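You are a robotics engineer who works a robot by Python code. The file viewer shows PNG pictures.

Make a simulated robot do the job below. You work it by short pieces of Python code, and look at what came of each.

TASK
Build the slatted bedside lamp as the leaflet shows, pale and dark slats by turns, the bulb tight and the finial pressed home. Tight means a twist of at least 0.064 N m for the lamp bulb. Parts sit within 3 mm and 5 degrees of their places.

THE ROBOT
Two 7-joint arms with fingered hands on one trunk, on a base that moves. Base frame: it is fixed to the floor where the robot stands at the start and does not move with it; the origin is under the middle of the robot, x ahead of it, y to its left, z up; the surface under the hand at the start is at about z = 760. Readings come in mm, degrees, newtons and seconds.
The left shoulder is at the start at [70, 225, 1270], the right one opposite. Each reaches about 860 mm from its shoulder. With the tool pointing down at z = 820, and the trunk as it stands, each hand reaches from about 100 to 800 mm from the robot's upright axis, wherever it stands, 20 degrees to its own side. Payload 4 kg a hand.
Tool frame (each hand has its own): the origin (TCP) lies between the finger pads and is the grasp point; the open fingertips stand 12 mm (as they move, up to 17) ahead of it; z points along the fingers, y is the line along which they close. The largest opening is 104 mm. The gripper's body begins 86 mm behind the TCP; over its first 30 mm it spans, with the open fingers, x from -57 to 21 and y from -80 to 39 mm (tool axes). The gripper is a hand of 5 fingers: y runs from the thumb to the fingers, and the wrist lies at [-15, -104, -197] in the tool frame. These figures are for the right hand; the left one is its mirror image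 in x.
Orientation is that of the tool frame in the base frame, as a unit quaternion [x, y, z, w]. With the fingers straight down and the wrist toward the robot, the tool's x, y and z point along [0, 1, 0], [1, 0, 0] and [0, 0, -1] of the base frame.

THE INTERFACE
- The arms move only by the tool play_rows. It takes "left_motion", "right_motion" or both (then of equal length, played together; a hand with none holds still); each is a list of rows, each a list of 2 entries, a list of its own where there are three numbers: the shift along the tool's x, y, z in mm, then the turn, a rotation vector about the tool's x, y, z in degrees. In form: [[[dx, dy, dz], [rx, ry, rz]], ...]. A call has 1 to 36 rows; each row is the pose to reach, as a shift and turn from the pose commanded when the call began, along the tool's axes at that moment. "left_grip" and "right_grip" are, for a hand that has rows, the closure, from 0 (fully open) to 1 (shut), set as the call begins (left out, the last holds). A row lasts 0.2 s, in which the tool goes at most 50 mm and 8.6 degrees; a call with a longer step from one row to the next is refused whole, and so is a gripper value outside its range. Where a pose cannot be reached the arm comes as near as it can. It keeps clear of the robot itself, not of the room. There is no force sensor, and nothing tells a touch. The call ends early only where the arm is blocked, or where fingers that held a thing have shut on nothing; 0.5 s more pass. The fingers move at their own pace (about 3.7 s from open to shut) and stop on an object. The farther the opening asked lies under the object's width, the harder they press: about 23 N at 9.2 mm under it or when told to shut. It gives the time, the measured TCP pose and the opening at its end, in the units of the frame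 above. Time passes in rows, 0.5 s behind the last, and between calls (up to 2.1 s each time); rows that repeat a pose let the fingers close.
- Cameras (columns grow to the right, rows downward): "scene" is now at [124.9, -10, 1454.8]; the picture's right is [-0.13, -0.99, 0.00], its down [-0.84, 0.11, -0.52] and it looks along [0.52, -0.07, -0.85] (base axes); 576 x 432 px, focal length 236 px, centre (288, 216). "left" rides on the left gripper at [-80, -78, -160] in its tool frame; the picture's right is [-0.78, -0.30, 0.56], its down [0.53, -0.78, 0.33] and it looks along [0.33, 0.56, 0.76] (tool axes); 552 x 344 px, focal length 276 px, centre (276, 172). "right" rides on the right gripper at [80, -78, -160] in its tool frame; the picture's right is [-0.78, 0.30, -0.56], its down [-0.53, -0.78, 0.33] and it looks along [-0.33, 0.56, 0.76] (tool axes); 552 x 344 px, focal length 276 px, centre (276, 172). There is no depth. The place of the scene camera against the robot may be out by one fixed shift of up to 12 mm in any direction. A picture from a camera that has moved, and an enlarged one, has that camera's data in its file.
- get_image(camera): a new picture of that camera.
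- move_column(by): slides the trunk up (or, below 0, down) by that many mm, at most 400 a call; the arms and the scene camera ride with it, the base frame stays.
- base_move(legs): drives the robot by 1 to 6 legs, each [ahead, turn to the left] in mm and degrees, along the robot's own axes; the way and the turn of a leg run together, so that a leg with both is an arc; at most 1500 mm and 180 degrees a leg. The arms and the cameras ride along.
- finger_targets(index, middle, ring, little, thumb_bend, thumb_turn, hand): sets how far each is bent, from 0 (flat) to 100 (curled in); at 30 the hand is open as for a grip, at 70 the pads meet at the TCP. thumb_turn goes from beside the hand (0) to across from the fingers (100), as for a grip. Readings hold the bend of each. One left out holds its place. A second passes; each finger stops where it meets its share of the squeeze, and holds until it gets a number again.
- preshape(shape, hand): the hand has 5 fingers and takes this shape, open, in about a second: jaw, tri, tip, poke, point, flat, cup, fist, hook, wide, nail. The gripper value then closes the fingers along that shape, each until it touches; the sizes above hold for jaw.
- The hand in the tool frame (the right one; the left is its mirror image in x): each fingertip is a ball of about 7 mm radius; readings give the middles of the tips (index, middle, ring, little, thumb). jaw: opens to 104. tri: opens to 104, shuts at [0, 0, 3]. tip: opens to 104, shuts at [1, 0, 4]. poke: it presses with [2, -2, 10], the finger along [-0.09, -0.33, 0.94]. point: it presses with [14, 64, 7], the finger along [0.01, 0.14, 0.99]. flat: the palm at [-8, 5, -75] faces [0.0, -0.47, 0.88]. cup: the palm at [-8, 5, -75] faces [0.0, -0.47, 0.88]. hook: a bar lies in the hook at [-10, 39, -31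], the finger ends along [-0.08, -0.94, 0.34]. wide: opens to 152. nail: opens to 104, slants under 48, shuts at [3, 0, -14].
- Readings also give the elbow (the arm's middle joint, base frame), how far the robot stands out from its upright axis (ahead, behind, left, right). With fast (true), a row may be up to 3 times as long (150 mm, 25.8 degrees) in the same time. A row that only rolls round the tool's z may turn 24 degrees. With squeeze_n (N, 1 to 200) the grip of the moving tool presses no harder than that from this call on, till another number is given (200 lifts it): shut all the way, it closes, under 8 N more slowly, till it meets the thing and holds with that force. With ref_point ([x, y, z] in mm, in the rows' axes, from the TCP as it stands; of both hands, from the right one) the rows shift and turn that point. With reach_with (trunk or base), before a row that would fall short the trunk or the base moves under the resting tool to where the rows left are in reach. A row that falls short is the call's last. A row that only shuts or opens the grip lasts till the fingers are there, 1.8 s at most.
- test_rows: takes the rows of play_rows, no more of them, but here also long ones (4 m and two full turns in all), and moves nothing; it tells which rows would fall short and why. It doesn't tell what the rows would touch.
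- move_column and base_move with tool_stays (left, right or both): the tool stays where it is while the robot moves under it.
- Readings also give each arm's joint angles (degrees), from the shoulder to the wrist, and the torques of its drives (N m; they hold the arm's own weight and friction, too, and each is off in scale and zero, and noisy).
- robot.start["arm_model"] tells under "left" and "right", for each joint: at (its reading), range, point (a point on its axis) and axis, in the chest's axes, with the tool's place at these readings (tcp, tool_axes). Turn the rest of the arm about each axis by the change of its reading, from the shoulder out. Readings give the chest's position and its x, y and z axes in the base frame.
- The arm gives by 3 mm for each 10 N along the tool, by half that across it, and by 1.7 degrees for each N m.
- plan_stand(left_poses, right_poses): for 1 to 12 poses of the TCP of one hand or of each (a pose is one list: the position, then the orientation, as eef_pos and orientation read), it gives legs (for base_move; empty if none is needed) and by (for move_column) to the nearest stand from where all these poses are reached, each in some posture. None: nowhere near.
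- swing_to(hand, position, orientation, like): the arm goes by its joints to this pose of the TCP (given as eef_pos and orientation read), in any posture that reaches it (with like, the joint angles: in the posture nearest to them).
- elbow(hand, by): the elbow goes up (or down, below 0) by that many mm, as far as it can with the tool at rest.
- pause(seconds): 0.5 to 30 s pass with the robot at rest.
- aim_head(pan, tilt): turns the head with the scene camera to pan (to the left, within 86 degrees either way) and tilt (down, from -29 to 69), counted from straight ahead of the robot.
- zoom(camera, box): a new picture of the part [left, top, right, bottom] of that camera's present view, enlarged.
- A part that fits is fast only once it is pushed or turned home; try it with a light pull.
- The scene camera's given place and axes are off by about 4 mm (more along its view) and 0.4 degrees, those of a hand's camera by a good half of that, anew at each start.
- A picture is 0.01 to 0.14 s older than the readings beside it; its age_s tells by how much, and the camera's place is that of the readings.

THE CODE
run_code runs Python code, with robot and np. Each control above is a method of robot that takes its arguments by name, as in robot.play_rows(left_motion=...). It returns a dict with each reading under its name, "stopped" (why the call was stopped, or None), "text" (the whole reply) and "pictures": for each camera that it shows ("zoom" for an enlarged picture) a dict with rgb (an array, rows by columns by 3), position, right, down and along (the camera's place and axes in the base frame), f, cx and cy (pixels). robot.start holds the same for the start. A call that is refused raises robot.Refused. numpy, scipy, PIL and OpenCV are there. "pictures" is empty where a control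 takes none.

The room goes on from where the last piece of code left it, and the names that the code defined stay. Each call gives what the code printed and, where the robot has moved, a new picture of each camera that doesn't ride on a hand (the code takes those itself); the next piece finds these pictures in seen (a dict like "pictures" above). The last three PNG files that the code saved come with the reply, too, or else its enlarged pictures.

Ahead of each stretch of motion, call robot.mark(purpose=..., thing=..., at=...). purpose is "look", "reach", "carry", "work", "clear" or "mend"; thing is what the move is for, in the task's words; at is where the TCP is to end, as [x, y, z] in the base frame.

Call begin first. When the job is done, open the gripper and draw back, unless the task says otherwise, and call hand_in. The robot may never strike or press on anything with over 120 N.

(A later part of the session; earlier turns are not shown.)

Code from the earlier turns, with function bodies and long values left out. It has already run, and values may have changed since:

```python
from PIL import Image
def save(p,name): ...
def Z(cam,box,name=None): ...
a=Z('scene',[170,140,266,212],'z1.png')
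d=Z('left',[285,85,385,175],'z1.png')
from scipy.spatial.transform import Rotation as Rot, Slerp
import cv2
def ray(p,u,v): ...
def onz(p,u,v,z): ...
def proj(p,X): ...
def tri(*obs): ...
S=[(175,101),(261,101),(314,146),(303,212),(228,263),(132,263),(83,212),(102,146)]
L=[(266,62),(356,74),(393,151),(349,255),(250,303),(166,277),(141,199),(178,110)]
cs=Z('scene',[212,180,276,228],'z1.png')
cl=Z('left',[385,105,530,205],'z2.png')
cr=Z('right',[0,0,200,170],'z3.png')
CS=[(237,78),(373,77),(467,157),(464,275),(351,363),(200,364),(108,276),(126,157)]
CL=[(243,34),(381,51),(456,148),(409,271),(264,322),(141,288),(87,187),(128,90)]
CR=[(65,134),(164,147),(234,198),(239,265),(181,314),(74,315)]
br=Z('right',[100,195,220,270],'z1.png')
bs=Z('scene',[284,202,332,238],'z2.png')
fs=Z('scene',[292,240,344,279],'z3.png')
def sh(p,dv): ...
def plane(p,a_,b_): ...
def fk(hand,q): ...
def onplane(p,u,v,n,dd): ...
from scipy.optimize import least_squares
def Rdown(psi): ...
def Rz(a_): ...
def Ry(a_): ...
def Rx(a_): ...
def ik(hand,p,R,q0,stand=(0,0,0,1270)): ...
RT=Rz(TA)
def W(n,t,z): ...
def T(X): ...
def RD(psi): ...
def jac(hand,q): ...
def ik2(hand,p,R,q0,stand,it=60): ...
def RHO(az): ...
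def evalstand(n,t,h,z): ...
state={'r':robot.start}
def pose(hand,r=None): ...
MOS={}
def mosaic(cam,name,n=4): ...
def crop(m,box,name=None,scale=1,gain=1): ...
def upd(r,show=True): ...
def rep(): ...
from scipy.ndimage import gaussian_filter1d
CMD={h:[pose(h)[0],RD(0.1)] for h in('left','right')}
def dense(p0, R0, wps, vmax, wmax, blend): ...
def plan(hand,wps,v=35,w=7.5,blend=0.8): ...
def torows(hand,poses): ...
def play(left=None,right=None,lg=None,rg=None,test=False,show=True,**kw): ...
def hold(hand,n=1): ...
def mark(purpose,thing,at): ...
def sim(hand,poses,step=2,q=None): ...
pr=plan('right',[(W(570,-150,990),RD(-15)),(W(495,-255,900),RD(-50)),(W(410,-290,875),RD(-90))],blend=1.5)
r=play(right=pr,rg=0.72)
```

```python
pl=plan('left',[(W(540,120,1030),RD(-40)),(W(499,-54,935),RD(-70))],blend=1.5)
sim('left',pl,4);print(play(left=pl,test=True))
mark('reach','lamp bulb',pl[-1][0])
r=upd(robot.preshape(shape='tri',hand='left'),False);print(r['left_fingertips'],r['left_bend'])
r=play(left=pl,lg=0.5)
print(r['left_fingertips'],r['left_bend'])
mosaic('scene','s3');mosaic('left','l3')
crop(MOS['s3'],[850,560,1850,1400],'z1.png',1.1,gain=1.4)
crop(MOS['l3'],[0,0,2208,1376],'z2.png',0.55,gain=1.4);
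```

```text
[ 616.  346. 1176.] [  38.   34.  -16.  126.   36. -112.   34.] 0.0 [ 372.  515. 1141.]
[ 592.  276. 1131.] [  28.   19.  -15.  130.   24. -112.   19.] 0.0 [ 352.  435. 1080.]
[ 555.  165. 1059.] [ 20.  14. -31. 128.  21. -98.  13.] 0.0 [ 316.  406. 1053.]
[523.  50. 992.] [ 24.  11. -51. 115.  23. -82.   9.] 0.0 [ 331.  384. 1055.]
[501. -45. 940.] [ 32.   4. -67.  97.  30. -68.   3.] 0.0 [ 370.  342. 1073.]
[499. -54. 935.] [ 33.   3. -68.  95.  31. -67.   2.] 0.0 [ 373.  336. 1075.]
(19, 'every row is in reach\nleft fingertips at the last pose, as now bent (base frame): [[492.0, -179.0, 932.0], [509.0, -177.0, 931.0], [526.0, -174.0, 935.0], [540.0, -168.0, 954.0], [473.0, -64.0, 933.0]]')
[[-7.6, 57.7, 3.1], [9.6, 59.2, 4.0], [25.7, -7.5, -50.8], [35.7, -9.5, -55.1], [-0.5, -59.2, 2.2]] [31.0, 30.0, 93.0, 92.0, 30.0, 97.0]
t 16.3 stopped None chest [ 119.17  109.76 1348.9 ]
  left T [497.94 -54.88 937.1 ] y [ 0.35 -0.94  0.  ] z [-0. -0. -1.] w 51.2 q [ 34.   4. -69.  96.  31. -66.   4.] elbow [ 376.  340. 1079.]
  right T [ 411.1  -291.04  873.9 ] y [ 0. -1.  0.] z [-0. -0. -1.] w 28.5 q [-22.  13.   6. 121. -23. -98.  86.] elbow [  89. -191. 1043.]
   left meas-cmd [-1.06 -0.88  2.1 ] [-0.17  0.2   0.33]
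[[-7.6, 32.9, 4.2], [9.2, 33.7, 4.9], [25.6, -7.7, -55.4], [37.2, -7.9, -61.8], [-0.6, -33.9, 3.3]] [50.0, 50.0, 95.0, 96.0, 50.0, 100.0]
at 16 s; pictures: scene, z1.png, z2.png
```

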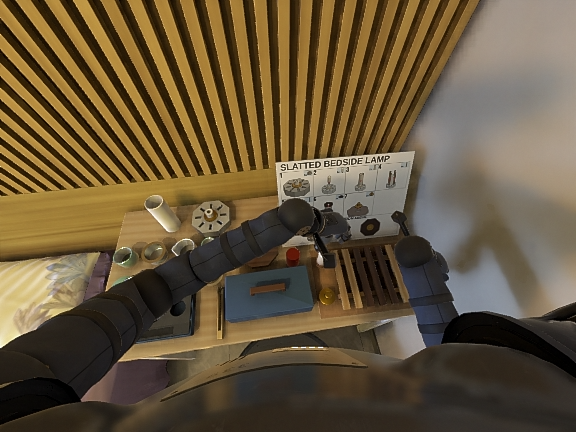

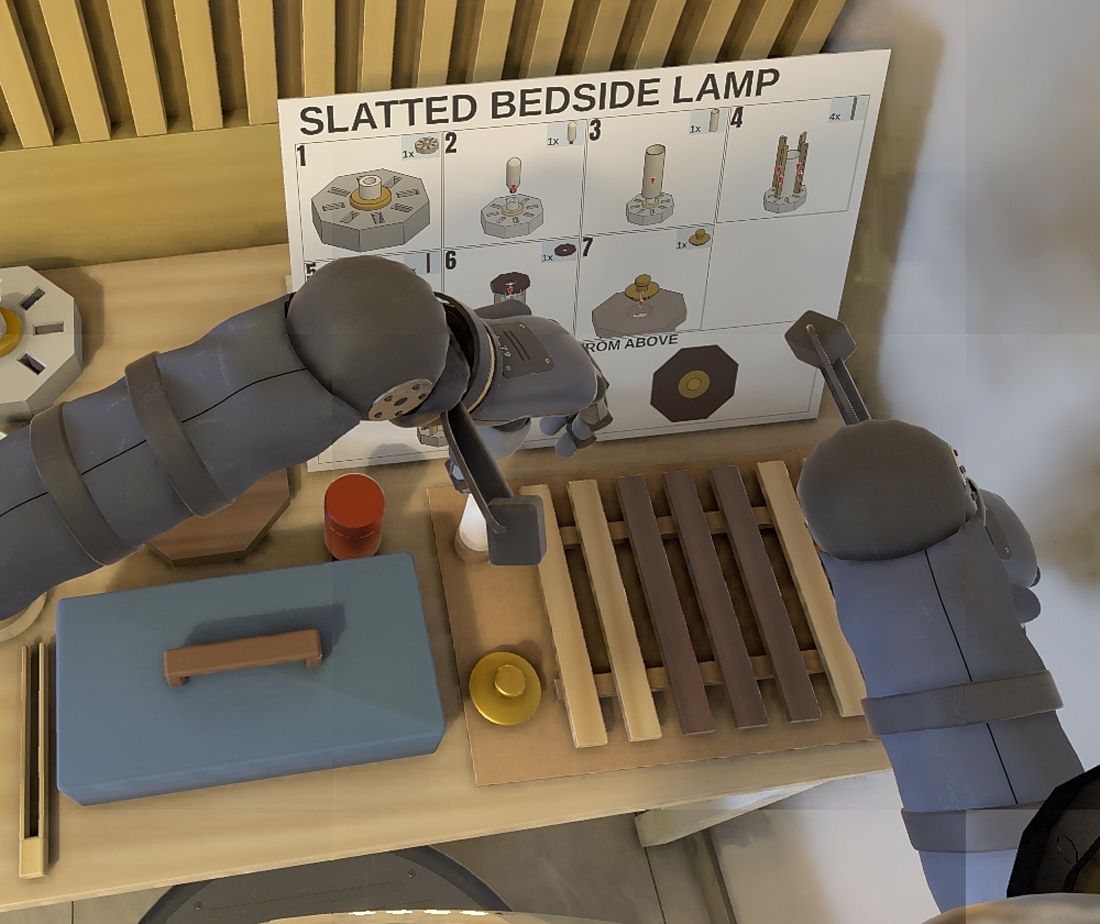

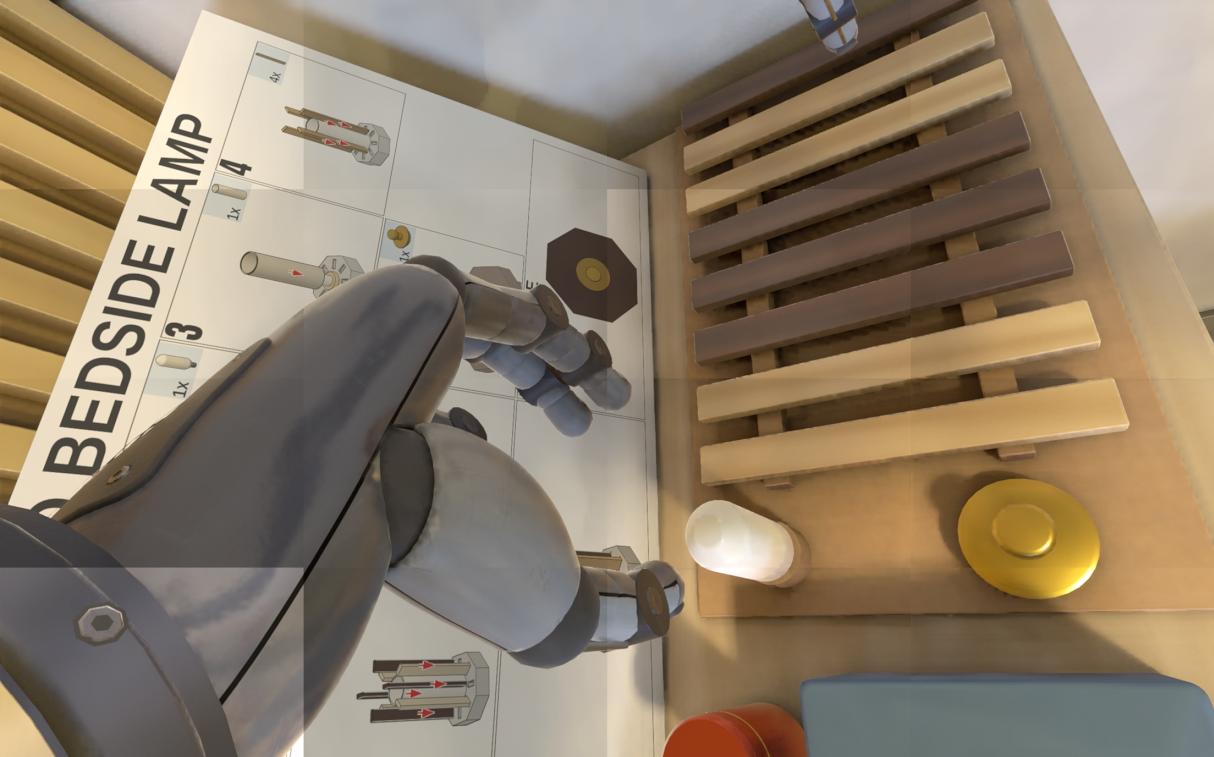

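```python
def K(u,v): return (u/0.55,v/0.55)
def fromzoom(p,m,u,v):
    k=MOS[m]['f']/p['f'];return ((u-p['cx'])*k+MOS[m]['cx'],(v-p['cy'])*k+MOS[m]['cy'])
S2=lambda u,v:(1050+u/1.3,560+v/1.3)
S1=lambda u,v:(500+u,560+v)
S0=lambda u,v:(1000+u,300+v)
PT={
'lTL':{'s0':S0(63,150),'s1':S1(603,91),'r1':K(390,201),'l1':K(1197,35)},
'lBL':{'s0':S0(76,528),'s1':S1(631,429),'r1':K(168,548),'l0':fromzoom(cl,'l0',465,99),'r0':fromzoom(cr,'r0',226,314)},
'lTR':{'s0':S0(651,157),'s1':S2(793,58),'l3':K(203,10)},
'lBR':{'s1':S2(705,494),'l3':K(646,169),'r2':K(190,236)},
'mat':{'s0':fromzoom(bs,'s0',133,132),'s1':S1(738,444),'r0':fromzoom(br,'r0',242,51),'r1':K(276,640),'l3':K(699,616)},
'stand':{'l0':K(988,116),'l1':K(1099,253)},
'cap1':{'s0':fromzoom(cs,'s0',*CS[1]),'l0':fromzoom(cl,'l0',*CL[0]),'r0':fromzoom(cr,'r0',*CR[2]),'s1':S1(558,360),'r1':K(156,382)},
'cap0':{'s0':fromzoom(cs,'s0',*CS[0]),'l0':fromzoom(cl,'l0',*CL[7]),'r0':fromzoom(cr,'r0',*CR[1]),'s1':S1(500,364),'r1':K(74,375),'l1':K(1140,404)},
'b0':{'s0':fromzoom(a,'s0',*S[0]),'l0':fromzoom(d,'l0',*L[7]),'s1':S1(315,247),'l1':K(783,401)},
'b1':{'s0':fromzoom(a,'s0',*S[1]),'l0':fromzoom(d,'l0',*L[0]),'s1':S1(374,242),'l1':K(836,369),'r1':K(65,134)},
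'b2':{'s0':fromzoom(a,'s0',*S[2]),'l0':fromzoom(d,'l0',*L[1]),'s1':S1(418,271),'l1':K(899,379),'r1':K(81,202)},
'b6':{'s0':fromzoom(a,'s0',*S[6]),'l0':fromzoom(d,'l0',*L[5]),'s1':S1(268,337),'l1':K(795,506)},
'sl1':{'s0':fromzoom(bs,'s0',461,149),'r0':fromzoom(br,'r0',451,241),'s1':S2(387,574),'l3':K(701,447)},
'sl6f':{'s1':S2(664,545),'l3':K(686,190),'r2':K(208,369)},
'sl5n':{'s0':S0(510,781),'s1':S2(710,849),'l3':K(1022,111),'r2':K(574,677)},
'sl5f':{'s1':S2(610,551),'l3':K(689,234),'r2':K(134,453)},
'sl1n':{'s0':fromzoom(fs,'s0',375,329),'s1':S2(457,879),'l3':K(1114,379)},
}
CAL={c:np.zeros(6) for c in('scene','left','right')}
DEL={}
def cam_apply(m,cal,dl=None):
    Rm=np.array([m['right'],m['down'],m['along']]).T;U,_,Vt=np.linalg.svd(Rm);Rm=U@Vt
    x=cal if dl is None else cal+dl
    q=dict(m);q['position']=np.array(m['position'])+Rm@x[:3];R2=Rm@Rot.from_rotvec(np.radians(x[3:])).as_matrix()
    q['right'],q['down'],q['along']=R2.T;return q
def C(name): m=MOS[name];return cam_apply(m,CAL[m['cam']],DEL.get(name))
names=['s0','s1','l0','l1','l3','r0','r1','r2'];cams=['scene','left','right']
X0=np.array([tri(*[(MOS[k],*uv) for k,uv in o.items()])[0] for o in PT.values()])
SIG={'scene':np.array([8,8,8,.4,.4,.4]),'left':np.array([2.5,2.5,3,.25,.25,.25]),'right':np.array([2.5,2.5,3,.25,.25,.25])}
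def resid(x):
    cal=dict(zip(cams,x[:18].reshape(3,6)));X=x[18:].reshape(-1,3);cc={k:cam_apply(MOS[k],cal[MOS[k]['cam']]) for k in names}
    out=[cal[c]/SIG[c] for c in cams]
    for Xi,o in zip(X,PT.values()):
        for k,uv in o.items(): out.append((proj(cc[k],Xi)-uv)/1.5)
    return np.concatenate(out)
s=least_squares(resid,np.r_[np.zeros(18),X0.ravel()],loss='soft_l1')
CAL=dict(zip(cams,s.x[:18].reshape(3,6)));print(CAL)
XP=dict(zip(PT,s.x[18:].reshape(-1,3)))
for (k,o) in PT.items(): print(k,T(XP[k]),{m:(proj(C(m),XP[k])-uv).round(1).tolist() for m,uv in o.items()})
for k in('s1','s2','s3'):print(MOS[k]['position'],MOS[k]['along'].tolist())
```

```text
{'scene': array([ 1.1 ,  7.19,  3.73,  0.1 ,  0.34, -0.3 ]), 'left': array([ 2.05,  2.18,  0.59,  0.02, -0.15,  0.18]), 'right': array([ 1.35, -4.01, -2.1 , -0.03,  0.34,  0.02])}
lTL [ 732.57   67.32 1023.24] {'s0': [-0.3, 1.3], 's1': [-0.5, -0.1], 'r1': [1.5, -1.6], 'l1': [0.7, 1.1]}
lBL [580.67  68.3  762.59] {'s0': [-1.5, -0.2], 's1': [-1.1, 0.5], 'r1': [1.7, -2.3], 'l0': [1.9, 0.3], 'r0': [-1.6, 0.1]}
lTR [ 725.71 -355.14 1026.41] {'s0': [-0.1, 0.7], 's1': [0.3, -0.3], 'l3': [-0.2, 0.1]}
lBR [ 573.66 -351.19  769.27] {'s1': [0.1, -0.9], 'l3': [-1.0, 0.9], 'r2': [0.6, 0.2]}
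mat [553.57 -23.99 766.83] {'s0': [0.7, -0.1], 's1': [1.3, -0.5], 'r0': [-0.3, -0.4], 'r1': [-0.9, -0.4], 'l3': [0.2, -0.5]}
stand [776.45  64.4  756.48] {'l0': [-0.4, 0.5], 'l1': [0.3, -0.6]}
cap1 [651.93 125.38 774.38] {'s0': [-0.0, 0.1], 'l0': [-2.5, -1.8], 'r0': [-6.9, 0.2], 's1': [-0.4, -0.6], 'r1': [2.0, 58.7]}
cap0 [648.98 177.74 778.74] {'s0': [1.0, -1.1], 'l0': [5.4, -4.5], 'r0': [2.2, -0.3], 's1': [-1.1, 2.4], 'r1': [-1.1, 0.7], 'l1': [-128.7, 70.5]}
b0 [791.92 342.89 792.2 ] {'s0': [-0.4, -0.9], 'l0': [0.1, 2.7], 's1': [-0.2, -0.4], 'l1': [0.5, -1.1]}
b1 [792.48 287.36 790.47] {'s0': [0.7, 0.3], 'l0': [-1.0, -0.1], 's1': [0.7, -0.8], 'l1': [-0.0, 0.1], 'r1': [-0.2, 0.4]}
b2 [753.42 247.84 790.8 ] {'s0': [0.5, 0.2], 'l0': [-1.5, 0.5], 's1': [-1.3, -0.5], 'l1': [1.3, -0.1], 'r1': [0.4, 0.0]}
b6 [699.71 380.78 787.74] {'s0': [0.8, 1.0], 'l0': [-0.6, -1.1], 's1': [-0.4, 0.4], 'l1': [0.1, 0.4]}
sl1 [ 536.74 -113.21  784.88] {'s0': [0.0, 0.2], 'r0': [-0.2, 0.1], 's1': [0.4, -0.7], 'l3': [-0.1, 0.2]}
sl6f [ 534.03 -301.19  783.26] {'s1': [0.0, -0.4], 'l3': [0.8, -0.5], 'r2': [-0.4, -0.1]}
sl5n [ 344.44 -259.01  782.87] {'s0': [0.5, 4.4], 's1': [0.1, -0.2], 'l3': [-0.7, 0.1], 'r2': [0.1, 0.4]}
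sl5f [ 534.48 -264.05  782.68] {'s1': [-0.2, -0.2], 'l3': [1.1, -0.7], 'r2': [-0.4, -0.1]}
sl1n [ 348.18 -108.71  782.96] {'s0': [-0.6, 0.8], 's1': [0.5, -1.3], 'l3': [0.1, -0.0]}
[ 255.    67.4 1534.4] [0.505, -0.1389, -0.8519]
[ 254.6   66.4 1534.5] [0.5053, -0.1378, -0.8519]
[ 254.7   66.2 1534. ] [0.5053, -0.1377, -0.8519]
at 16 s; pictures: none, as the robot has not moved
```

```python
from scipy.spatial import ConvexHull
from scipy.ndimage import map_coordinates
def ring(r,z,n=48,ph=0): 
    a_=np.radians(ph)+np.arange(n)*2*np.pi/n;return np.stack([r*np.cos(a_),r*np.sin(a_),np.full(n,z,float)],1)
def loop(i0,n): return [(i0+i,i0+(i+1)%n) for i in range(n)]
def place(V,n,t,z,yaw=0): return (V@Rz(yaw).T+[n,t,z])@RT.T
OC=1/np.cos(np.pi/8)
def cbox(L_,w,h,c=0.7):
    V=[]
    for sx in(-1,1):
        for sy in(-1,1):
            for sz in(-1,1):
                V+=[[sx*L_/2,sy*(w/2-c),sz*(h/2-c)],[sx*(L_/2-c),sy*w/2,sz*(h/2-c)],[sx*(L_/2-c),sy*(w/2-c),sz*h/2]]
    return np.array(V)
def hull_edges(uv):
    h=ConvexHull(uv).vertices;return [(h[i],h[(i+1)%len(h)]) for i in range(len(h))]
def find_edges(cam,V,E,win=6,spacing=8,thr=3.0,mask=None,margin=3):
    if (((V-cam['position'])@cam['along'])<20).any(): return np.zeros((0,2),int),np.zeros((0,2))
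    uv=proj(cam,V);im=cam['rgb'];H,Wd=im.shape[:2]
    if isinstance(E,str): E=hull_edges(uv)
    I=[];Pm=[];Nn=[]
    for i,j in E:
        dv=uv[j]-uv[i];ln=np.linalg.norm(dv)
        if ln<2 or ln>2e4: continue
        tt=dv/ln;n=max(1,int((ln-2*margin)/spacing))
        for s_ in (np.arange(n)+.5)/n:
            p=uv[i]+tt*(margin+s_*(ln-2*margin))
            if win+4<p[0]<Wd-win-4 and win+4<p[1]<H-win-4 and (mask is None or mask(p,V[i]+(V[j]-V[i])*s_)): I.append((i,j));Pm.append(p);Nn.append([-tt[1],tt[0]])
    if not I: return np.zeros((0,2),int),np.zeros((0,2))
    I=np.array(I);Pm=np.array(Pm);Nn=np.array(Nn);Tt=np.stack([Nn[:,1],-Nn[:,0]],1)
    o=np.arange(-win-2,win+2.01,0.5);k=np.arange(-2,3)*1.2
    G=Pm[:,None,None]+o[None,:,None,None]*Nn[:,None,None]+k[None,None,:,None]*Tt[:,None,None]
    pr_=np.stack([map_coordinates(im[...,c],[G[...,1]-.5,G[...,0]-.5],order=1,output=float).mean(2) for c in range(3)],-1)
    g=np.linalg.norm(gaussian_filter1d(pr_,1.5,axis=1,order=1),axis=2)*2
    sc=g*np.exp(-.5*(o/(win*0.8))**2);pk=(g>=np.roll(g,1,1))&(g>=np.roll(g,-1,1));sc[~pk]=0;sc[:,:3]=0;sc[:,-3:]=0
    b_=sc.argmax(1).clip(1,len(o)-2);ar=np.arange(len(b_));g0,g1,g2=g[ar,b_-1],g[ar,b_],g[ar,b_+1]
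    of=o[b_]+0.25*(g0-g2)/np.minimum(g0-2*g1+g2,-1e-6);ok=(g1>thr)&(sc[ar,b_]>0)
    return I[ok],(Pm+of[:,None]*Nn)[ok]
def edge_res(cam,V,I,Pm):
    uv=proj(cam,V);A=uv[I[:,0]];D=uv[I[:,1]]-A
    return (D[:,0]*(Pm[:,1]-A[:,1])-D[:,1]*(Pm[:,0]-A[:,0]))/np.linalg.norm(D,axis=1)
def overlay(cam,items,name,box=None,scale=None,gain=1.4,pts=None,pad=40):
    if box is None:
        uv=np.vstack([proj(cam,V) for V,E in items]);box=[*(uv.min(0)-pad),*(uv.max(0)+pad)]
    if scale is None: scale=min(900/(box[2]-box[0]),750/(box[3]-box[1]))
    q=crop(cam,box,None,scale,gain);im=q['rgb'].copy()
    for V,E in items:
        uv=proj(q,V)
        for i,j in (hull_edges(uv) if isinstance(E,str) else E):
            cv2.line(im,tuple(((uv[i]-.5)*16).astype(int).tolist()),tuple(((uv[j]-.5)*16).astype(int).tolist()),(0,255,0),1,cv2.LINE_AA,4)
    if pts is not None:
        for p in pts: cv2.circle(im,tuple(((p-[int(box[0]),int(box[1])])*scale).astype(int).tolist()),1,(255,0,0),-1)
    if name: Image.fromarray(im).save(name)
    return im
def side(ims,name,h=600):
    Image.fromarray(np.hstack([cv2.resize(i,(int(i.shape[1]*h/i.shape[0]),h),interpolation=cv2.INTER_AREA) for i in ims])).save(name)
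def slotrect(k,r0,r1,w,z=0): return np.array([[r0,-w/2,z],[r1,-w/2,z],[r1,w/2,z],[r0,w/2,z]])@Rz(45*k).T
PAR={'base':np.array([726.,314,791,0,67,33,57,10.5,10,6,40]),'cap':np.array([584.,152,777,0,67,18]),
 'leaf':np.array([577.,-142,765,-1,59.5,421,300]),'sl':np.r_[190.,22,8,779,np.ravel([[441.5-0.6*i,-100.5-37.7*i,-1.3] for i in range(8)])],
 'wall':np.array([826.,900,0])}
def models(P):
    M={}
    b_=P['base'];V=np.vstack([ring(b_[4]*OC,0,8,22.5)]+[ring(b_[8],b_[10],24),ring(b_[9],b_[10],24)])
    M['base']=(place(V,*b_[:4]),loop(0,8))
    c_=P['cap'];M['cap']=(place(np.vstack([ring(c_[4]*OC,0,8,22.5),ring(c_[4]*OC,-16,8,22.5)]),*c_[:4]),'tophull')
    l_=P['leaf'];u=np.array([np.cos(np.radians(l_[4])),0,np.sin(np.radians(l_[4]))]);v=np.array([0,1.,0])
    M['leaf']=(place(np.array([v*l_[5]/2,-v*l_[5]/2,-v*l_[5]/2+u*l_[6],v*l_[5]/2+u*l_[6]]),*l_[:4]),loop(0,4))
    s_=P['sl'];B=cbox(*s_[:3])
    for i in range(8): M['sl%d'%i]=(place(B,s_[4+3*i],s_[5+3*i],s_[3],s_[6+3*i]),'hull')
    w_=P['wall'];M['wall']=(place(np.array([[0,-260,0],[0,260,0.]]),w_[0],320,w_[1],w_[2]),[(0,1)])
    return M
M=models(PAR)
def ee(cam,V,E):
    if E=='tophull': return [(i,j) for i,j in hull_edges(proj(cam,V)) if i<8 and j<8]
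    return E
for i,nm in enumerate(['l3','s2','l1']):
    c_=C(nm);overlay(c_,[(V,ee(c_,V,E)) for V,E in M.values() if (((V-c_['position'])@c_['along'])>20).all()],'z%d.png'%(i+1),box=[0,0,2208,1376] if nm[0]!='s' else [700,560,1800,1300],scale=0.55 if nm[0]!='s' else 1.1)
```

```text
at 16 s; pictures: z1.png, z2.png, z3.png
```

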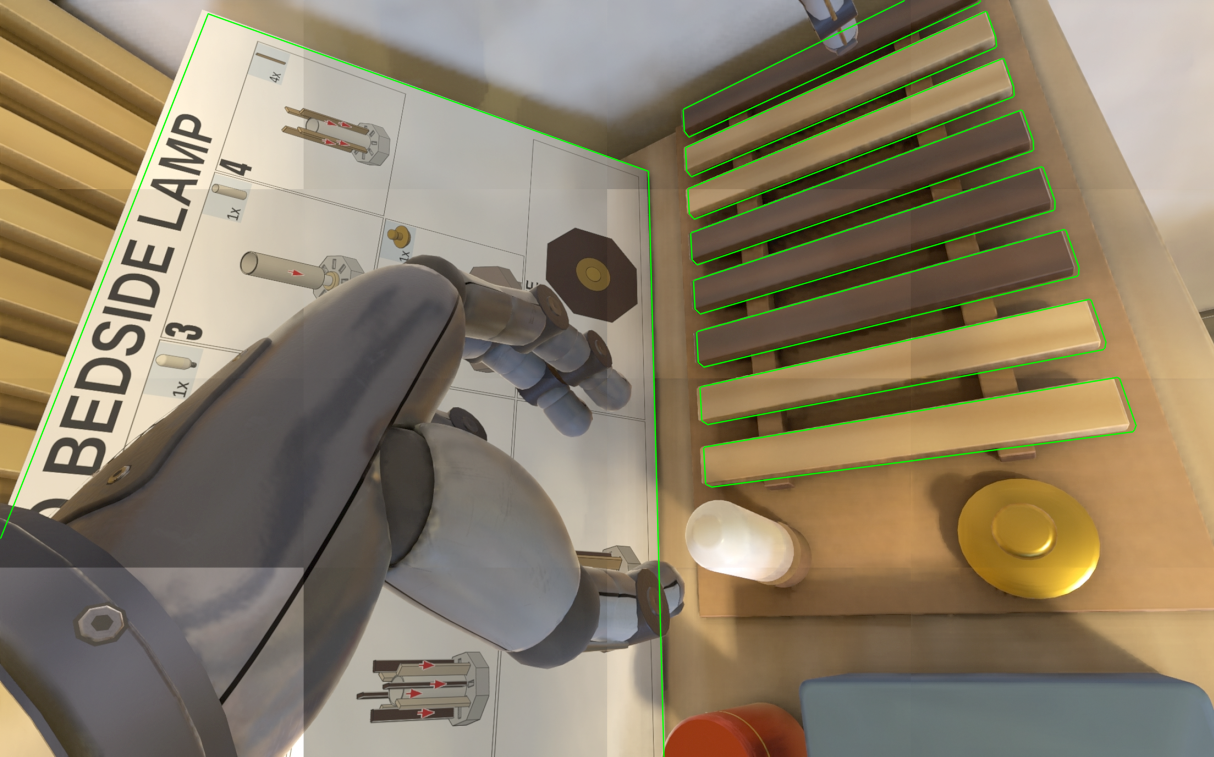

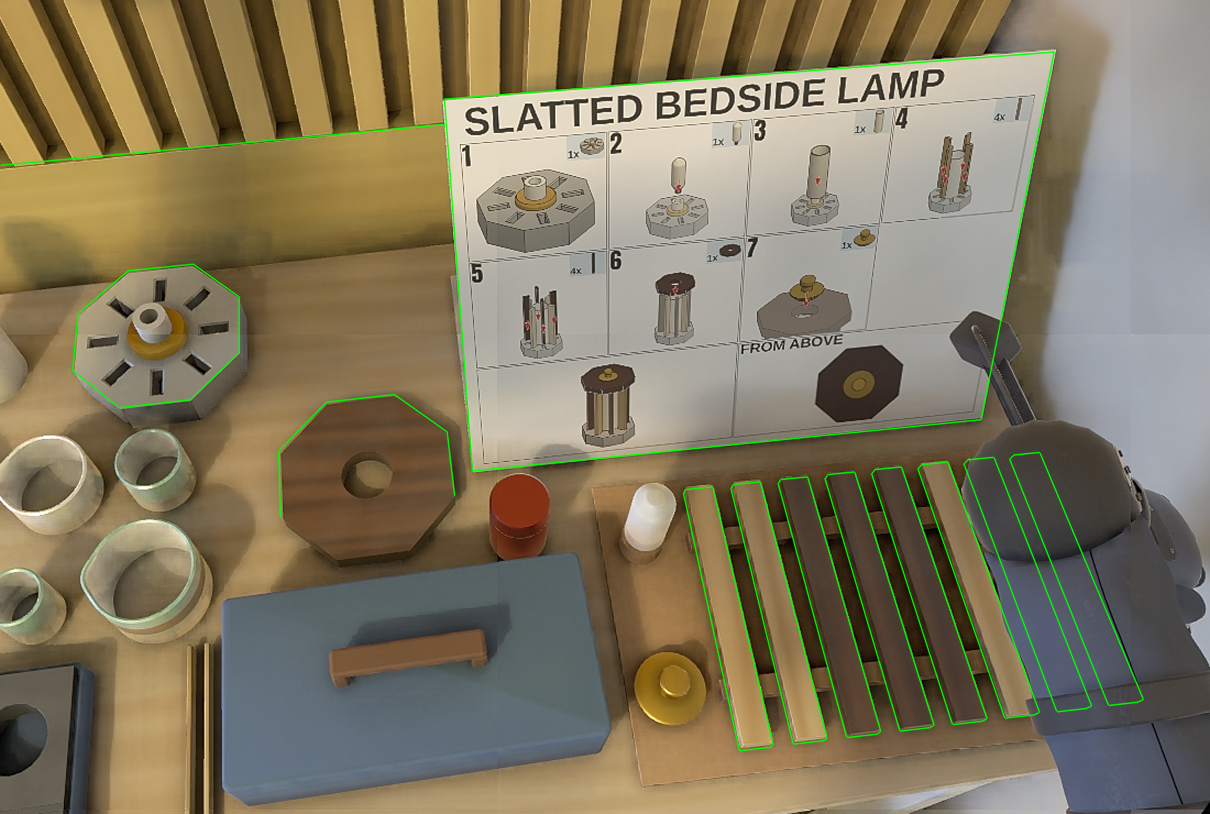

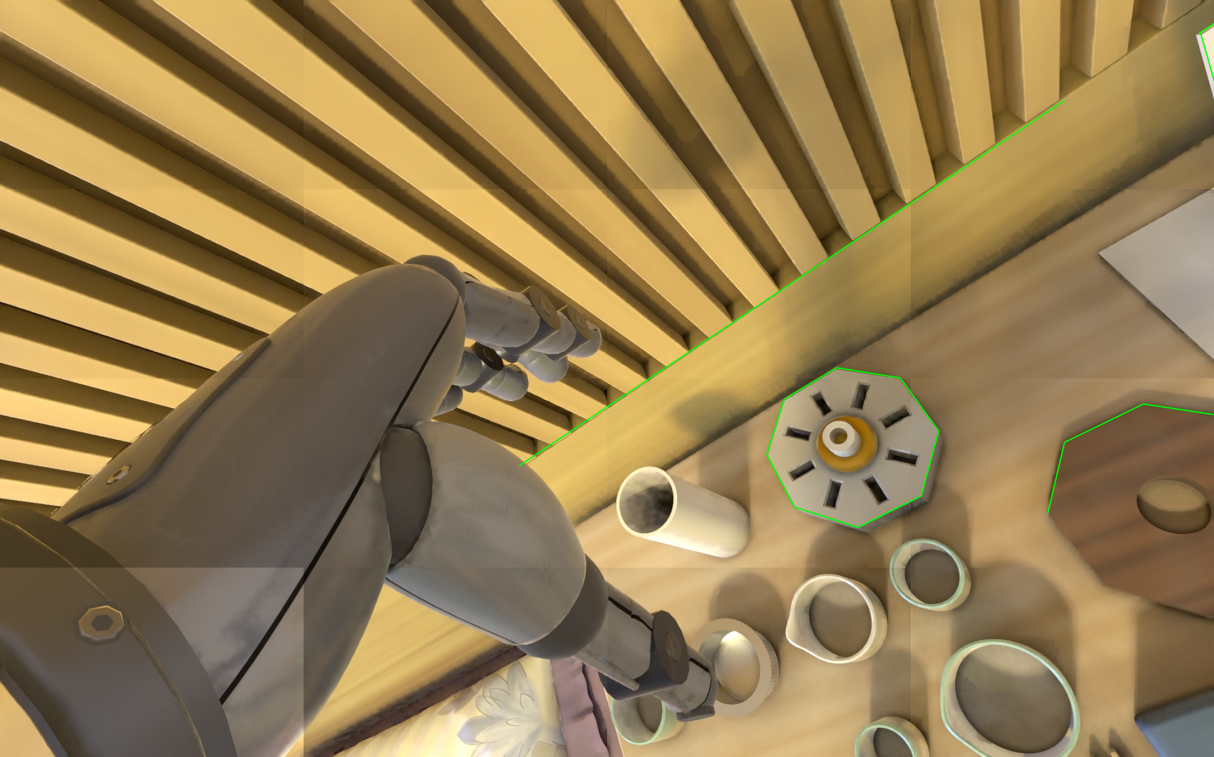

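```python
from matplotlib.path import Path as _P
```

```text
Traceback (most recent call last):
  File "code25", line 2, in <module>
    from matplotlib.path import Path as _P
ModuleNotFoundError: No module named 'matplotlib'
at 16 s; pictures: none, as the robot has not moved
```

```python
def polymask(*polys):
    ps=[np.array(p,np.float32) for p in polys]
    return lambda p,X=None: all(cv2.pointPolygonTest(q,(float(p[0]),float(p[1])),False)<0 for q in ps)
HL=np.array([(0,490),(300,290),(420,245),(560,280),(640,380),(600,450),(600,550),(690,560),(730,720),(400,757),(0,757)])/0.55
HR=HL*[-1,1]+[2208,25]
MASK={'s0':polymask([(1170,480),(1380,480),(1400,350),(1628,350),(1628,560),(1720,1200),(1515,1200),(1465,800),(1300,800)]),
 's2':polymask([S2(660,360),S2(900,360),S2(1040,1000),S2(760,1000),S2(675,600)]),
 'l0':polymask(HL),'l1':polymask(HL),'l3':polymask(HL),'r0':polymask(HR),'r1':polymask(HR),'r2':polymask(HR)}
VIS={'s0':['base','cap','leaf','wall']+['sl%d'%i for i in range(5)],'s2':['base','cap','leaf','wall']+['sl%d'%i for i in range(6)],
 'l0':['base','cap','leaf','wall'],'l1':['base','cap','wall'],'l3':['leaf']+['sl%d'%i for i in range(8)],
 'r0':['cap','leaf']+['sl%d'%i for i in range(3)],'r1':['base','cap','leaf','wall','sl0','sl1'],'r2':['leaf']+['sl%d'%i for i in range(3,8)]}
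def pack(P): return np.concatenate(list(P.values()))
def unpack(x,P):
    o={};i=0
    for k,v in P.items(): o[k]=x[i:i+len(v)].copy();i+=len(v)
    return o
SD=np.array([.3,.3,.3,.03,.03,.03])
def bundle(win):
    global PAR,CAL,DEL
    M=models(PAR);OB=[]
    for nm,obs in VIS.items():
        c_=C(nm)
        for o in obs:
            V,E=M[o];I,Pm=find_edges(c_,V,ee(c_,V,E),win=win,spacing=14 if o in('leaf','wall') or o[:2]=='sl' else 6,mask=MASK.get(nm),thr=2)
            if len(I): OB.append((nm,o,I,Pm,0.5 if o[:2]=='sl' else 1))
    A={**{'c'+c:CAL[c] for c in cams},**{'d'+n:DEL.get(n,np.zeros(6)) for n in VIS},**PAR};x0=pack(A)
    def f(x,detail=False):
        P=unpack(x,A);M=models(P);cc={n:cam_apply(MOS[n],P['c'+MOS[n]['cam']],P['d'+n]) for n in VIS}
        out=[P['c'+c]/SIG[c] for c in cams]+[P['d'+n]/SD for n in VIS]+[(x-x0)*0.01]
        for nm,o,I,Pm,wt in OB:
            e_=edge_res(cc[nm],M[o][0],I,Pm)
            if detail: print(nm,o,len(e_),'%.2f'%np.median(np.abs(e_)),end=' | ')
            out.append(wt*0.6*np.sign(e_)*np.sqrt(np.log1p(e_**2)))
        return np.concatenate(out)
    s=least_squares(f,x0,max_nfev=25);P=unpack(s.x,A)
    PAR={k:P[k] for k in PAR};CAL={c:P['c'+c] for c in cams};DEL={n:P['d'+n] for n in VIS}
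    return s,f,A
for win in (9,5,3): s,f,A=bundle(win)
f(s.x,True);print()
sd=unpack(np.sqrt(np.diag(np.linalg.inv(s.jac.T@s.jac))),A)
for k,v in unpack(s.x,A).items(): print(k,v,'+-',sd[k][:7])
for nm in ('l0','l1','l3','r0','r1','r2'):
    m=MOS[nm];p,R=pose(m['cam'],m['read']);print(nm,R.T@(m['position']-p),(R.T@np.array([m['right'],m['down'],m['along']]).T).T.round(4).tolist())
```

```text
s0 base 58 0.10 | s0 cap 33 0.09 | s0 leaf 81 0.18 | s0 wall 39 0.21 | s0 sl0 34 0.19 | s0 sl1 34 0.23 | s0 sl2 34 0.24 | s0 sl3 34 0.38 | s0 sl4 18 0.53 | s2 base 62 0.11 | s2 cap 41 0.20 | s2 leaf 108 0.17 | s2 wall 42 0.35 | s2 sl0 36 0.21 | s2 sl1 36 0.13 | s2 sl2 36 0.15 | s2 sl3 36 0.17 | s2 sl4 36 0.27 | s2 sl5 16 0.48 | l0 base 122 0.26 | l0 cap 108 0.14 | l0 leaf 51 0.35 | l0 wall 57 0.25 | l1 base 143 0.07 | l1 cap 65 0.10 | l1 wall 66 0.85 | l3 leaf 178 0.16 | l3 sl0 123 0.14 | l3 sl1 114 0.22 | l3 sl2 104 0.20 | l3 sl3 102 0.18 | l3 sl4 99 0.17 | l3 sl5 95 0.14 | l3 sl6 93 0.13 | l3 sl7 71 0.31 | r0 cap 97 0.09 | r0 leaf 150 0.18 | r0 sl0 73 0.09 | r0 sl1 62 0.10 | r0 sl2 48 0.15 | r1 base 67 0.26 | r1 cap 69 0.16 | r1 leaf 135 0.35 | r1 wall 49 0.19 | r1 sl0 18 2.06 | r1 sl1 13 2.06 | r2 sl3 112 0.12 | r2 sl4 124 0.06 | r2 sl5 111 0.07 | r2 sl6 117 0.15 | r2 sl7 78 0.14 | 
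cscene [ 2.57  5.73  5.01 -0.06  0.19 -0.23] +- [1.01 1.73 1.72 0.1  0.08 0.08]
cleft [ 0.98  1.86 -0.18 -0.14  0.1   0.21] +- [1.16 0.78 1.51 0.07 0.07 0.06]
cright [ 1.49 -3.3   0.3   0.09  0.05 -0.15] +- [1.16 0.85 1.52 0.08 0.07 0.07]
ds0 [-0.05  0.02 -0.03  0.   -0.01 -0.  ] +- [0.28 0.28 0.28 0.03 0.02 0.03]
ds2 [ 0.05 -0.01  0.04 -0.    0.01 -0.  ] +- [0.28 0.28 0.28 0.03 0.02 0.03]
dl0 [-0.44 -0.14 -0.5   0.02 -0.04 -0.01] +- [0.26 0.25 0.25 0.03 0.03 0.03]
dl1 [ 0.25  0.08 -0.07 -0.01  0.02  0.  ] +- [0.27 0.27 0.26 0.03 0.03 0.03]
dl3 [ 0.21  0.09  0.58 -0.02  0.02  0.01] +- [0.28 0.28 0.27 0.03 0.03 0.03]
dr0 [ 0.09 -0.22 -0.59  0.01 -0.01  0.02] +- [0.25 0.26 0.26 0.03 0.03 0.03]
dr1 [-0.02 -0.05  0.57  0.    0.01 -0.03] +- [0.24 0.25 0.26 0.03 0.03 0.02]
dr2 [-0.05  0.22  0.02 -0.01 -0.    0.  ] +- [0.28 0.28 0.28 0.03 0.03 0.03]
base [721.2  312.59 794.91   0.7   65.97  33.    57.    10.5   10.     6.    40.  ] +- [  0.79   0.72   2.06   0.18   0.11 100.   100.  ]
cap [581.95 151.43 777.42   0.68  65.99  18.  ] +- [  0.52   0.5    2.04   0.16   0.12 100.  ]
leaf [ 576.26 -141.38  764.66   -0.67   59.97  420.88  300.83] +- [0.48 0.61 2.03 0.09 0.09 0.72 0.46]
sl [ 190.22   22.22    7.29  778.68  442.58 -100.38   -1.21  441.79 -138.01   -1.2   441.25 -175.74   -1.18  440.49 -213.42   -1.11  439.73 -251.1    -1.12
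  439.33 -288.79   -1.11  438.57 -326.5    -1.12  437.49 -364.27   -1.1 ] +- [0.44 0.1  0.2  2.08 0.42 0.37 0.12]
wall [823.09 899.54   0.77] +- [0.94 2.06 0.1 ]
l0 [ -80.71  -76.49 -158.6 ] [[-0.7765, -0.2966, 0.556], [0.5342, -0.7778, 0.3313], [0.3343, 0.5541, 0.7624]]
l1 [ -79.83  -78.   -159.3 ] [[-0.7767, -0.2973, 0.5552], [0.5347, -0.777, 0.332], [0.3327, 0.5548, 0.7626]]
l3 [ -79.82  -78.26 -158.99] [[-0.7764, -0.296, 0.5563], [0.5347, -0.7767, 0.333], [0.3336, 0.5559, 0.7613]]
r0 [  80.2  -77.7 -158. ] [[-0.7766, 0.2957, -0.5562], [-0.5336, -0.7781, 0.3313], [-0.3347, 0.5541, 0.7622]]
r1 [  81.54  -79.26 -159.77] [[-0.7759, 0.2938, -0.5582], [-0.5336, -0.7777, 0.3323], [-0.3366, 0.5557, 0.7603]]
r2 [  80.42  -77.89 -159.57] [[-0.7774, 0.296, -0.5551], [-0.5348, -0.7757, 0.3353], [-0.3313, 0.5575, 0.7611]]
at 16 s; pictures: none, as the robot has not moved
```

```python
def sphere(c_,r,n=200):
    i=np.arange(n)+.5;ph=np.arccos(1-2*i/n);th=np.pi*(1+5**.5)*i
    return np.array(c_)+r*np.stack([np.cos(th)*np.sin(ph),np.sin(th)*np.sin(ph),np.cos(ph)],1)
HE={'left':[np.array([-80.2,-77.8,-159.1]),None],'right':[np.array([80.4,-78.0,-159.1]),None]}
for h,nms in(('left',('l0','l1','l3')),('right',('r0','r1','r2'))):
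    HE[h][1]=Rot.from_matrix([pose(h,MOS[n]['read'])[1].T@np.array([MOS[n]['right'],MOS[n]['down'],MOS[n]['along']]).T for n in nms]).mean().as_matrix()
def tcp_from(m):
    h=m['cam'];R=Rot.from_matrix(np.array([m['right'],m['down'],m['along']]).T).as_matrix()@HE[h][1].T
    return m['position']-R@HE[h][0],R
ims=[]
for nm in('l3','r2'):
    m=MOS[nm];p,R=tcp_from(m);ft=m['read'][m['cam']+'_fingertips']
    ims.append(overlay(cam_apply(m,CAL[m['cam']]),[(sphere(p+R@np.array(ft[i]),7.5),'hull') for i in(0,1,4)],None))
side(ims,'z1.png')
def fit(model,x0,views,wins=(8,4,3),prior=None,spacing=5,thr=2.5,verbose=True,margin=2):
    # views: list of (cam,mask); model(x)-> list of (V,E)
    x=np.array(x0,float);xp=x.copy();prior=np.full(len(x),20.) if prior is None else np.array(prior,float)
    for win in wins:
        OB=[]
        for vi,(c_,mk) in enumerate(views):
            for k,(V,E) in enumerate(model(x)):
                E=E(c_,V) if callable(E) else ee(c_,V,E)
                I,Pm=find_edges(c_,V,E,win=win*c_.get('ws',1),spacing=spacing,mask=mk,thr=thr,margin=margin if len(V)<60 else 0)
                if len(I): OB.append((vi,c_,k,I,Pm))
        sg=max(1,win/4)
        def f(x):
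            M=model(x);out=[(x-xp)/prior]
            for vi,c_,k,I,Pm in OB:
                e_=edge_res(c_,M[k][0],I,Pm)/sg;out.append(np.sign(e_)*np.sqrt(np.log1p(e_**2)))
            return np.concatenate(out)
        s=least_squares(f,x,max_nfev=40);x=s.x
    M=model(x);pts=[[] for _ in views];info=[]
    for vi,c_,k,I,Pm in OB:
        pts[vi]+=list(Pm);e_=np.abs(edge_res(c_,M[k][0],I,Pm));info.append('v%d/%d n%d %.2f'%(vi,k,len(I),np.median(e_)))
    if verbose: print('fit',x,'+-',np.sqrt(np.diag(np.linalg.inv(s.jac.T@s.jac))),info)
    return x,pts
def rev(prof,n=48): return np.vstack([ring(r,z,n) for r,z in prof])
def bulbm(x): return [(place(rev([(x[4],0),(x[5],-4),(x[3],-x[6]),(x[3],-x[7])]),x[0],x[1],x[2]),'hull')]
vs=[(C(n),None) for n in('l3','r0','s0','s2')]
xb,pts=fit(bulbm,[498.5,-54,860,15,7,12,12,58],vs,wins=(12,8,4,3))
side([overlay(v[0],bulbm(xb),None,pad=25) for v in vs],'z2.png',400)
def sockm(x):
    V=place(np.vstack([ring(x[3],x[2],24),ring(x[4],x[2],24)]),x[0],x[1],0);return [(V,loop(0,24)+loop(24,24))]
vs=[(C(n),None) for n in('l0','l1','s0','s2')]
print(T(tri((C('s2'),*S1(335,288)),(C('l1'),*K(838,436)),(C('l0'),*fromzoom(d,'l0',235,153)))[0]))
side([overlay(v[0],[],None,box=[*(proj(v[0],W(721,312.6,810))-v[0]['f']/np.linalg.norm(v[0]['position']-W(721,312,800))*45),*(proj(v[0],W(721,312.6,810))+v[0]['f']/np.linalg.norm(v[0]['position']-W(721,312,800))*45)]) for v in vs],'z3.png',400)
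```

```text
fit [503.69 -51.19 848.34  15.1   14.32  12.     2.75  58.09] +- [ 0.16  0.07  0.79  0.04  0.33 20.    0.8   0.76] ['v0/0 n84 0.30', 'v1/0 n66 0.31', 'v2/0 n64 0.16', 'v3/0 n58 0.20']
[721.55 312.9  822.4 ]
at 16 s; pictures: z1.png, z2.png, z3.png
```

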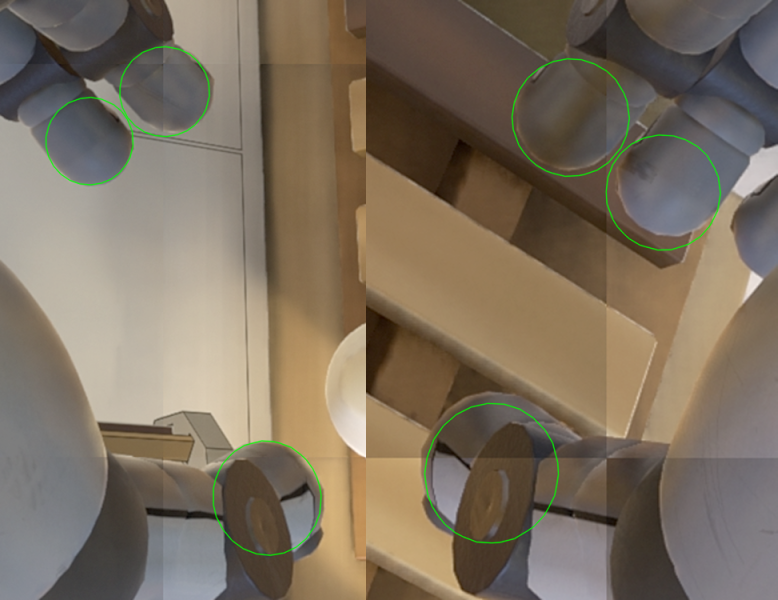

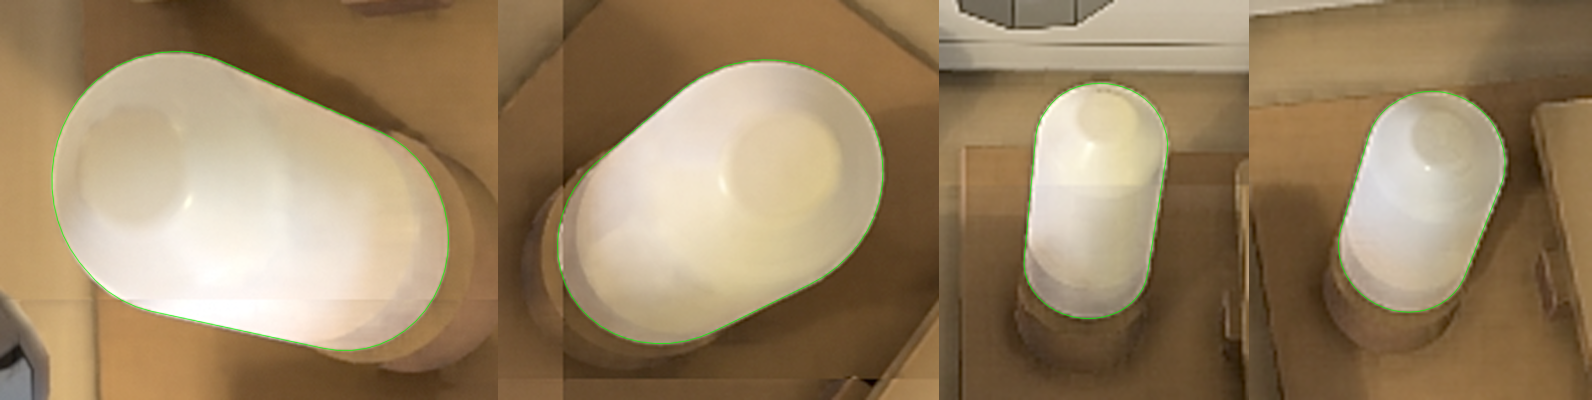

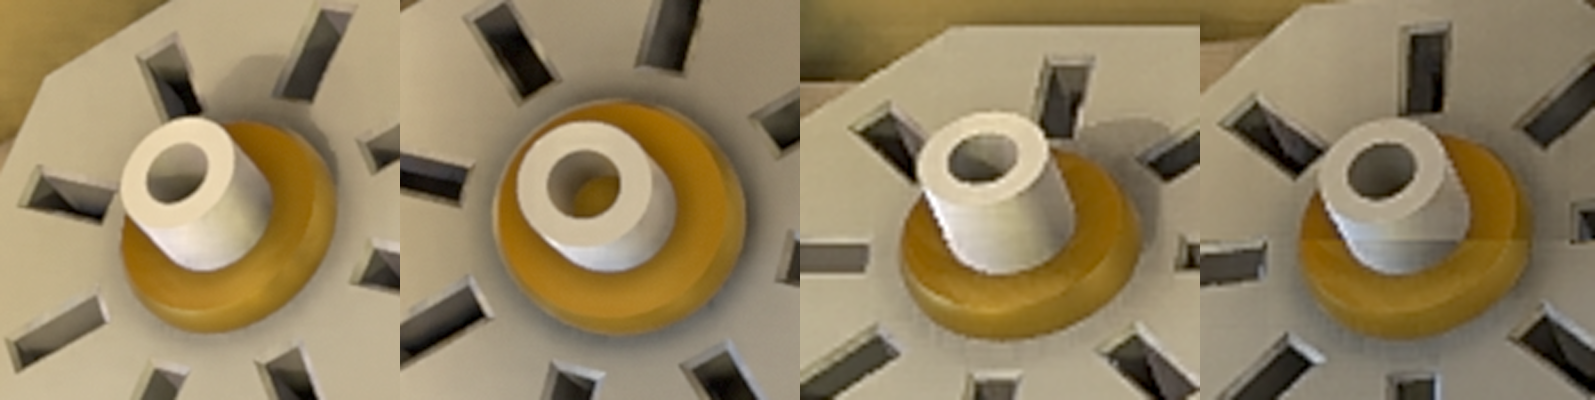

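```python
def shot(cam,box=None):
    p=dict(robot.get_image(camera=cam)['pictures'][cam] if box is None else Z(cam,box));p['cam']=cam
    q=cam_apply(p,CAL[cam]);q['raw']={k:v for k,v in p.items() if k!='rgb'};return q
def now(hand,show=True):
    p,R=tcp_from(shot(hand)['raw'])
    if show: print('  now',hand,T(p),'err',T(p-CMD[hand][0]),T(np.degrees(Rot.from_matrix(R@CMD[hand][1].T).as_rotvec())))
    return p,R
vs=[(C(n),None) for n in('l0','l1','s0','s2')]
xs,_=fit(sockm,[721.5,312.9,822.4,13,7.3],vs,wins=(4,3,2),spacing=3)
now('left');now('right')
Rg=RD(-70);pg=W(503.7,-51.2,831)-Rg@np.array([0.6,1.0,0])
pl=plan('left',[(pg+[0,0,50],Rg),(pg,Rg,0.6)],v=25)
mark('reach','lamp bulb',pg)
r=play(left=pl);now('left')
save(shot('left'),'z1.png')
```

```text
fit [721.47 312.66 822.42  13.18   7.17] +- [0.17 0.08 0.28 0.07 0.07] ['v0/0 n48 0.18', 'v1/0 n48 0.11', 'v2/0 n34 0.13', 'v3/0 n36 0.14']
  now left [498.23 -54.5  937.1 ] err [-0.77 -0.5   2.1 ] [-0.23  0.16  0.32]
  now right [ 411.58 -291.61  874.27] err [ 1.58 -1.61 -0.73] [-0.06 -0.01  0.28]
t 18.2 stopped None chest [ 119.18  109.66 1348.9 ]
  left T [500.26 -51.13 831.1 ] y [ 0.35 -0.94  0.  ] z [-0.01 -0.   -1.  ] w 51.2 q [ 28.   3. -72.  80.  30. -50.  -3.] elbow [ 352.  334. 1059.]
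  right T [ 411.1  -291.04  873.8 ] y [ 0. -1.  0.] z [-0. -0. -1.] w 28.5 q [-22.  13.   6. 121. -23. -98.  86.] elbow [  89. -191. 1043.]
   left meas-cmd [-2.53 -0.67  0.1 ] [-0.19  0.31  0.33]
  now left [500.56 -50.98 829.4 ] err [-2.24 -0.52 -1.6 ] [-0.25  0.23  0.39]
at 18 s; pictures: scene, z1.png
```

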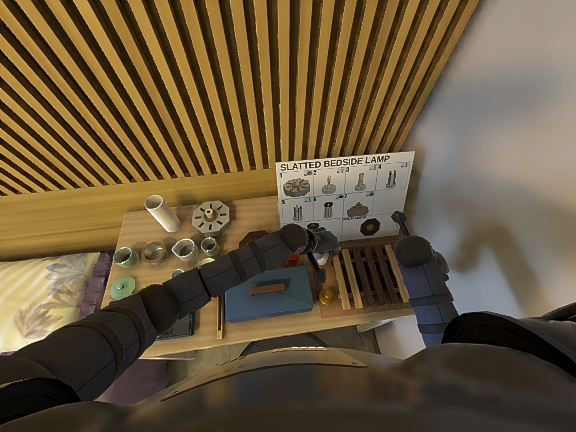

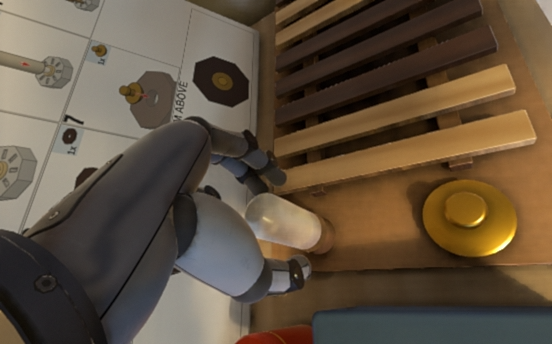

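```python
mosaic('left','l4');MASK['l4']=polymask(HL)
def resect(m,objs,mask=None,prior=(1,1,1,.1,.1,.1),wins=(10,5,3)):
    M=models(PAR);dl=np.zeros(6);raw={**m,**m.get('raw',{})}
    for win in wins:
        c_=cam_apply(raw,CAL[m['cam']],dl);OB=[(M[o][0],*find_edges(c_,M[o][0],ee(c_,*M[o]),win=win,spacing=10,mask=mask,thr=2)) for o in objs]
        sg=max(1,win/4)
        def f(x):
            c_=cam_apply(raw,CAL[m['cam']],x);out=[x/prior]
            for V,I,Pm in OB:
                if len(I): e_=edge_res(c_,V,I,Pm)/sg;out.append(.5*np.sign(e_)*np.sqrt(np.log1p(e_**2)))
            return np.concatenate(out)
        dl=least_squares(f,dl).x
    return dl
dl=resect(MOS['l4'],['leaf']+['sl%d'%i for i in range(6)],MASK['l4']);DEL['l4']=dl
print(dl,T(C('l4')['position']-cam_apply(MOS['l4'],CAL['left'])['position']))
m=MOS['l4'];p,R=pose('left');print(R.T@(m['position']-p))
overlay(C('l4'),bulbm(xb),'z1.png',pad=150)
x_,_=fit(bulbm,xb,[(C('l4'),MASK['l4'])],prior=[5,5,.01,.01,.01,.01,.01,.01])
```

```text
[-1.61 -0.14  0.11  0.02  0.    0.07] [ 1.37 -0.18  0.85]
[ -80.09  -77.98 -157.21]
fit [503.6  -51.04 848.34  15.09  14.32  12.     2.75  58.09] +- [0.05 0.03 0.01 0.01 0.01 0.01 0.01 0.01] ['v0/0 n82 0.26']
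at 18 s; pictures: z1.png
```

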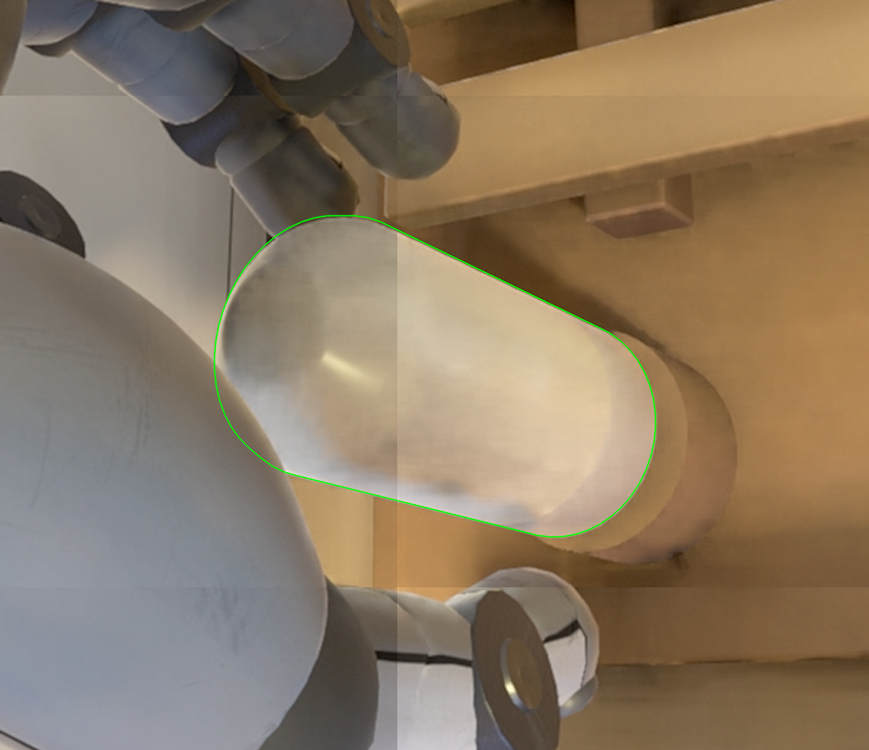

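```python
def line(hand,dT,n,R=None):
    p0,R0=CMD[hand];R=R0 if R is None else R;sl=Slerp([0,1],Rot.from_matrix([R0,R]))
    return [(p0+W(*dT)*(i+1)/n,sl((i+1)/n).as_matrix()) for i in range(n)]
mark('reach','lamp bulb',pg)
pl=line('left',(1.2,0.6,0),1)*7
r=play(left=pl,lg=1,squeeze_n=8);print(r['left_fingertips'],r['left_bend']);now('left')
mosaic('left','l5');DEL['l5']=resect(MOS['l5'],['leaf']+['sl%d'%i for i in range(6)],MASK['l4']);print(DEL['l5'])
overlay(C('l5'),bulbm(xb),'z1.png',pad=150);
```

```text
t 20.1 stopped None chest [ 119.17  109.76 1348.9 ]
  left T [503.09 -49.64 830.4 ] y [ 0.35 -0.94  0.  ] z [-0. -0. -1.] w 22.7 q [ 29.   3. -71.  80.  30. -50.  -3.] elbow [ 354.  334. 1062.]
  right T [ 411.1  -291.04  873.9 ] y [ 0. -1.  0.] z [-0. -0. -1.] w 28.5 q [-22.  13.   6. 121. -23. -98.  86.] elbow [  89. -191. 1043.]
   left meas-cmd [-0.91  0.22 -0.6 ] [-0.14  0.08  0.33]
[[-8.5, 17.3, 4.5], [9.0, 16.8, 3.6], [25.8, -7.6, -60.0], [36.4, -8.1, -65.7], [-0.4, -21.6, 3.4]] [62.0, 62.0, 98.0, 99.0, 60.0, 100.0]
  now left [502.37 -49.23 831.09] err [-1.63  0.64  0.09] [-0.2   0.1   0.34]
[-0.96 -0.89  1.    0.03  0.06 -0.04]
at 20 s; pictures: scene, z1.png
```

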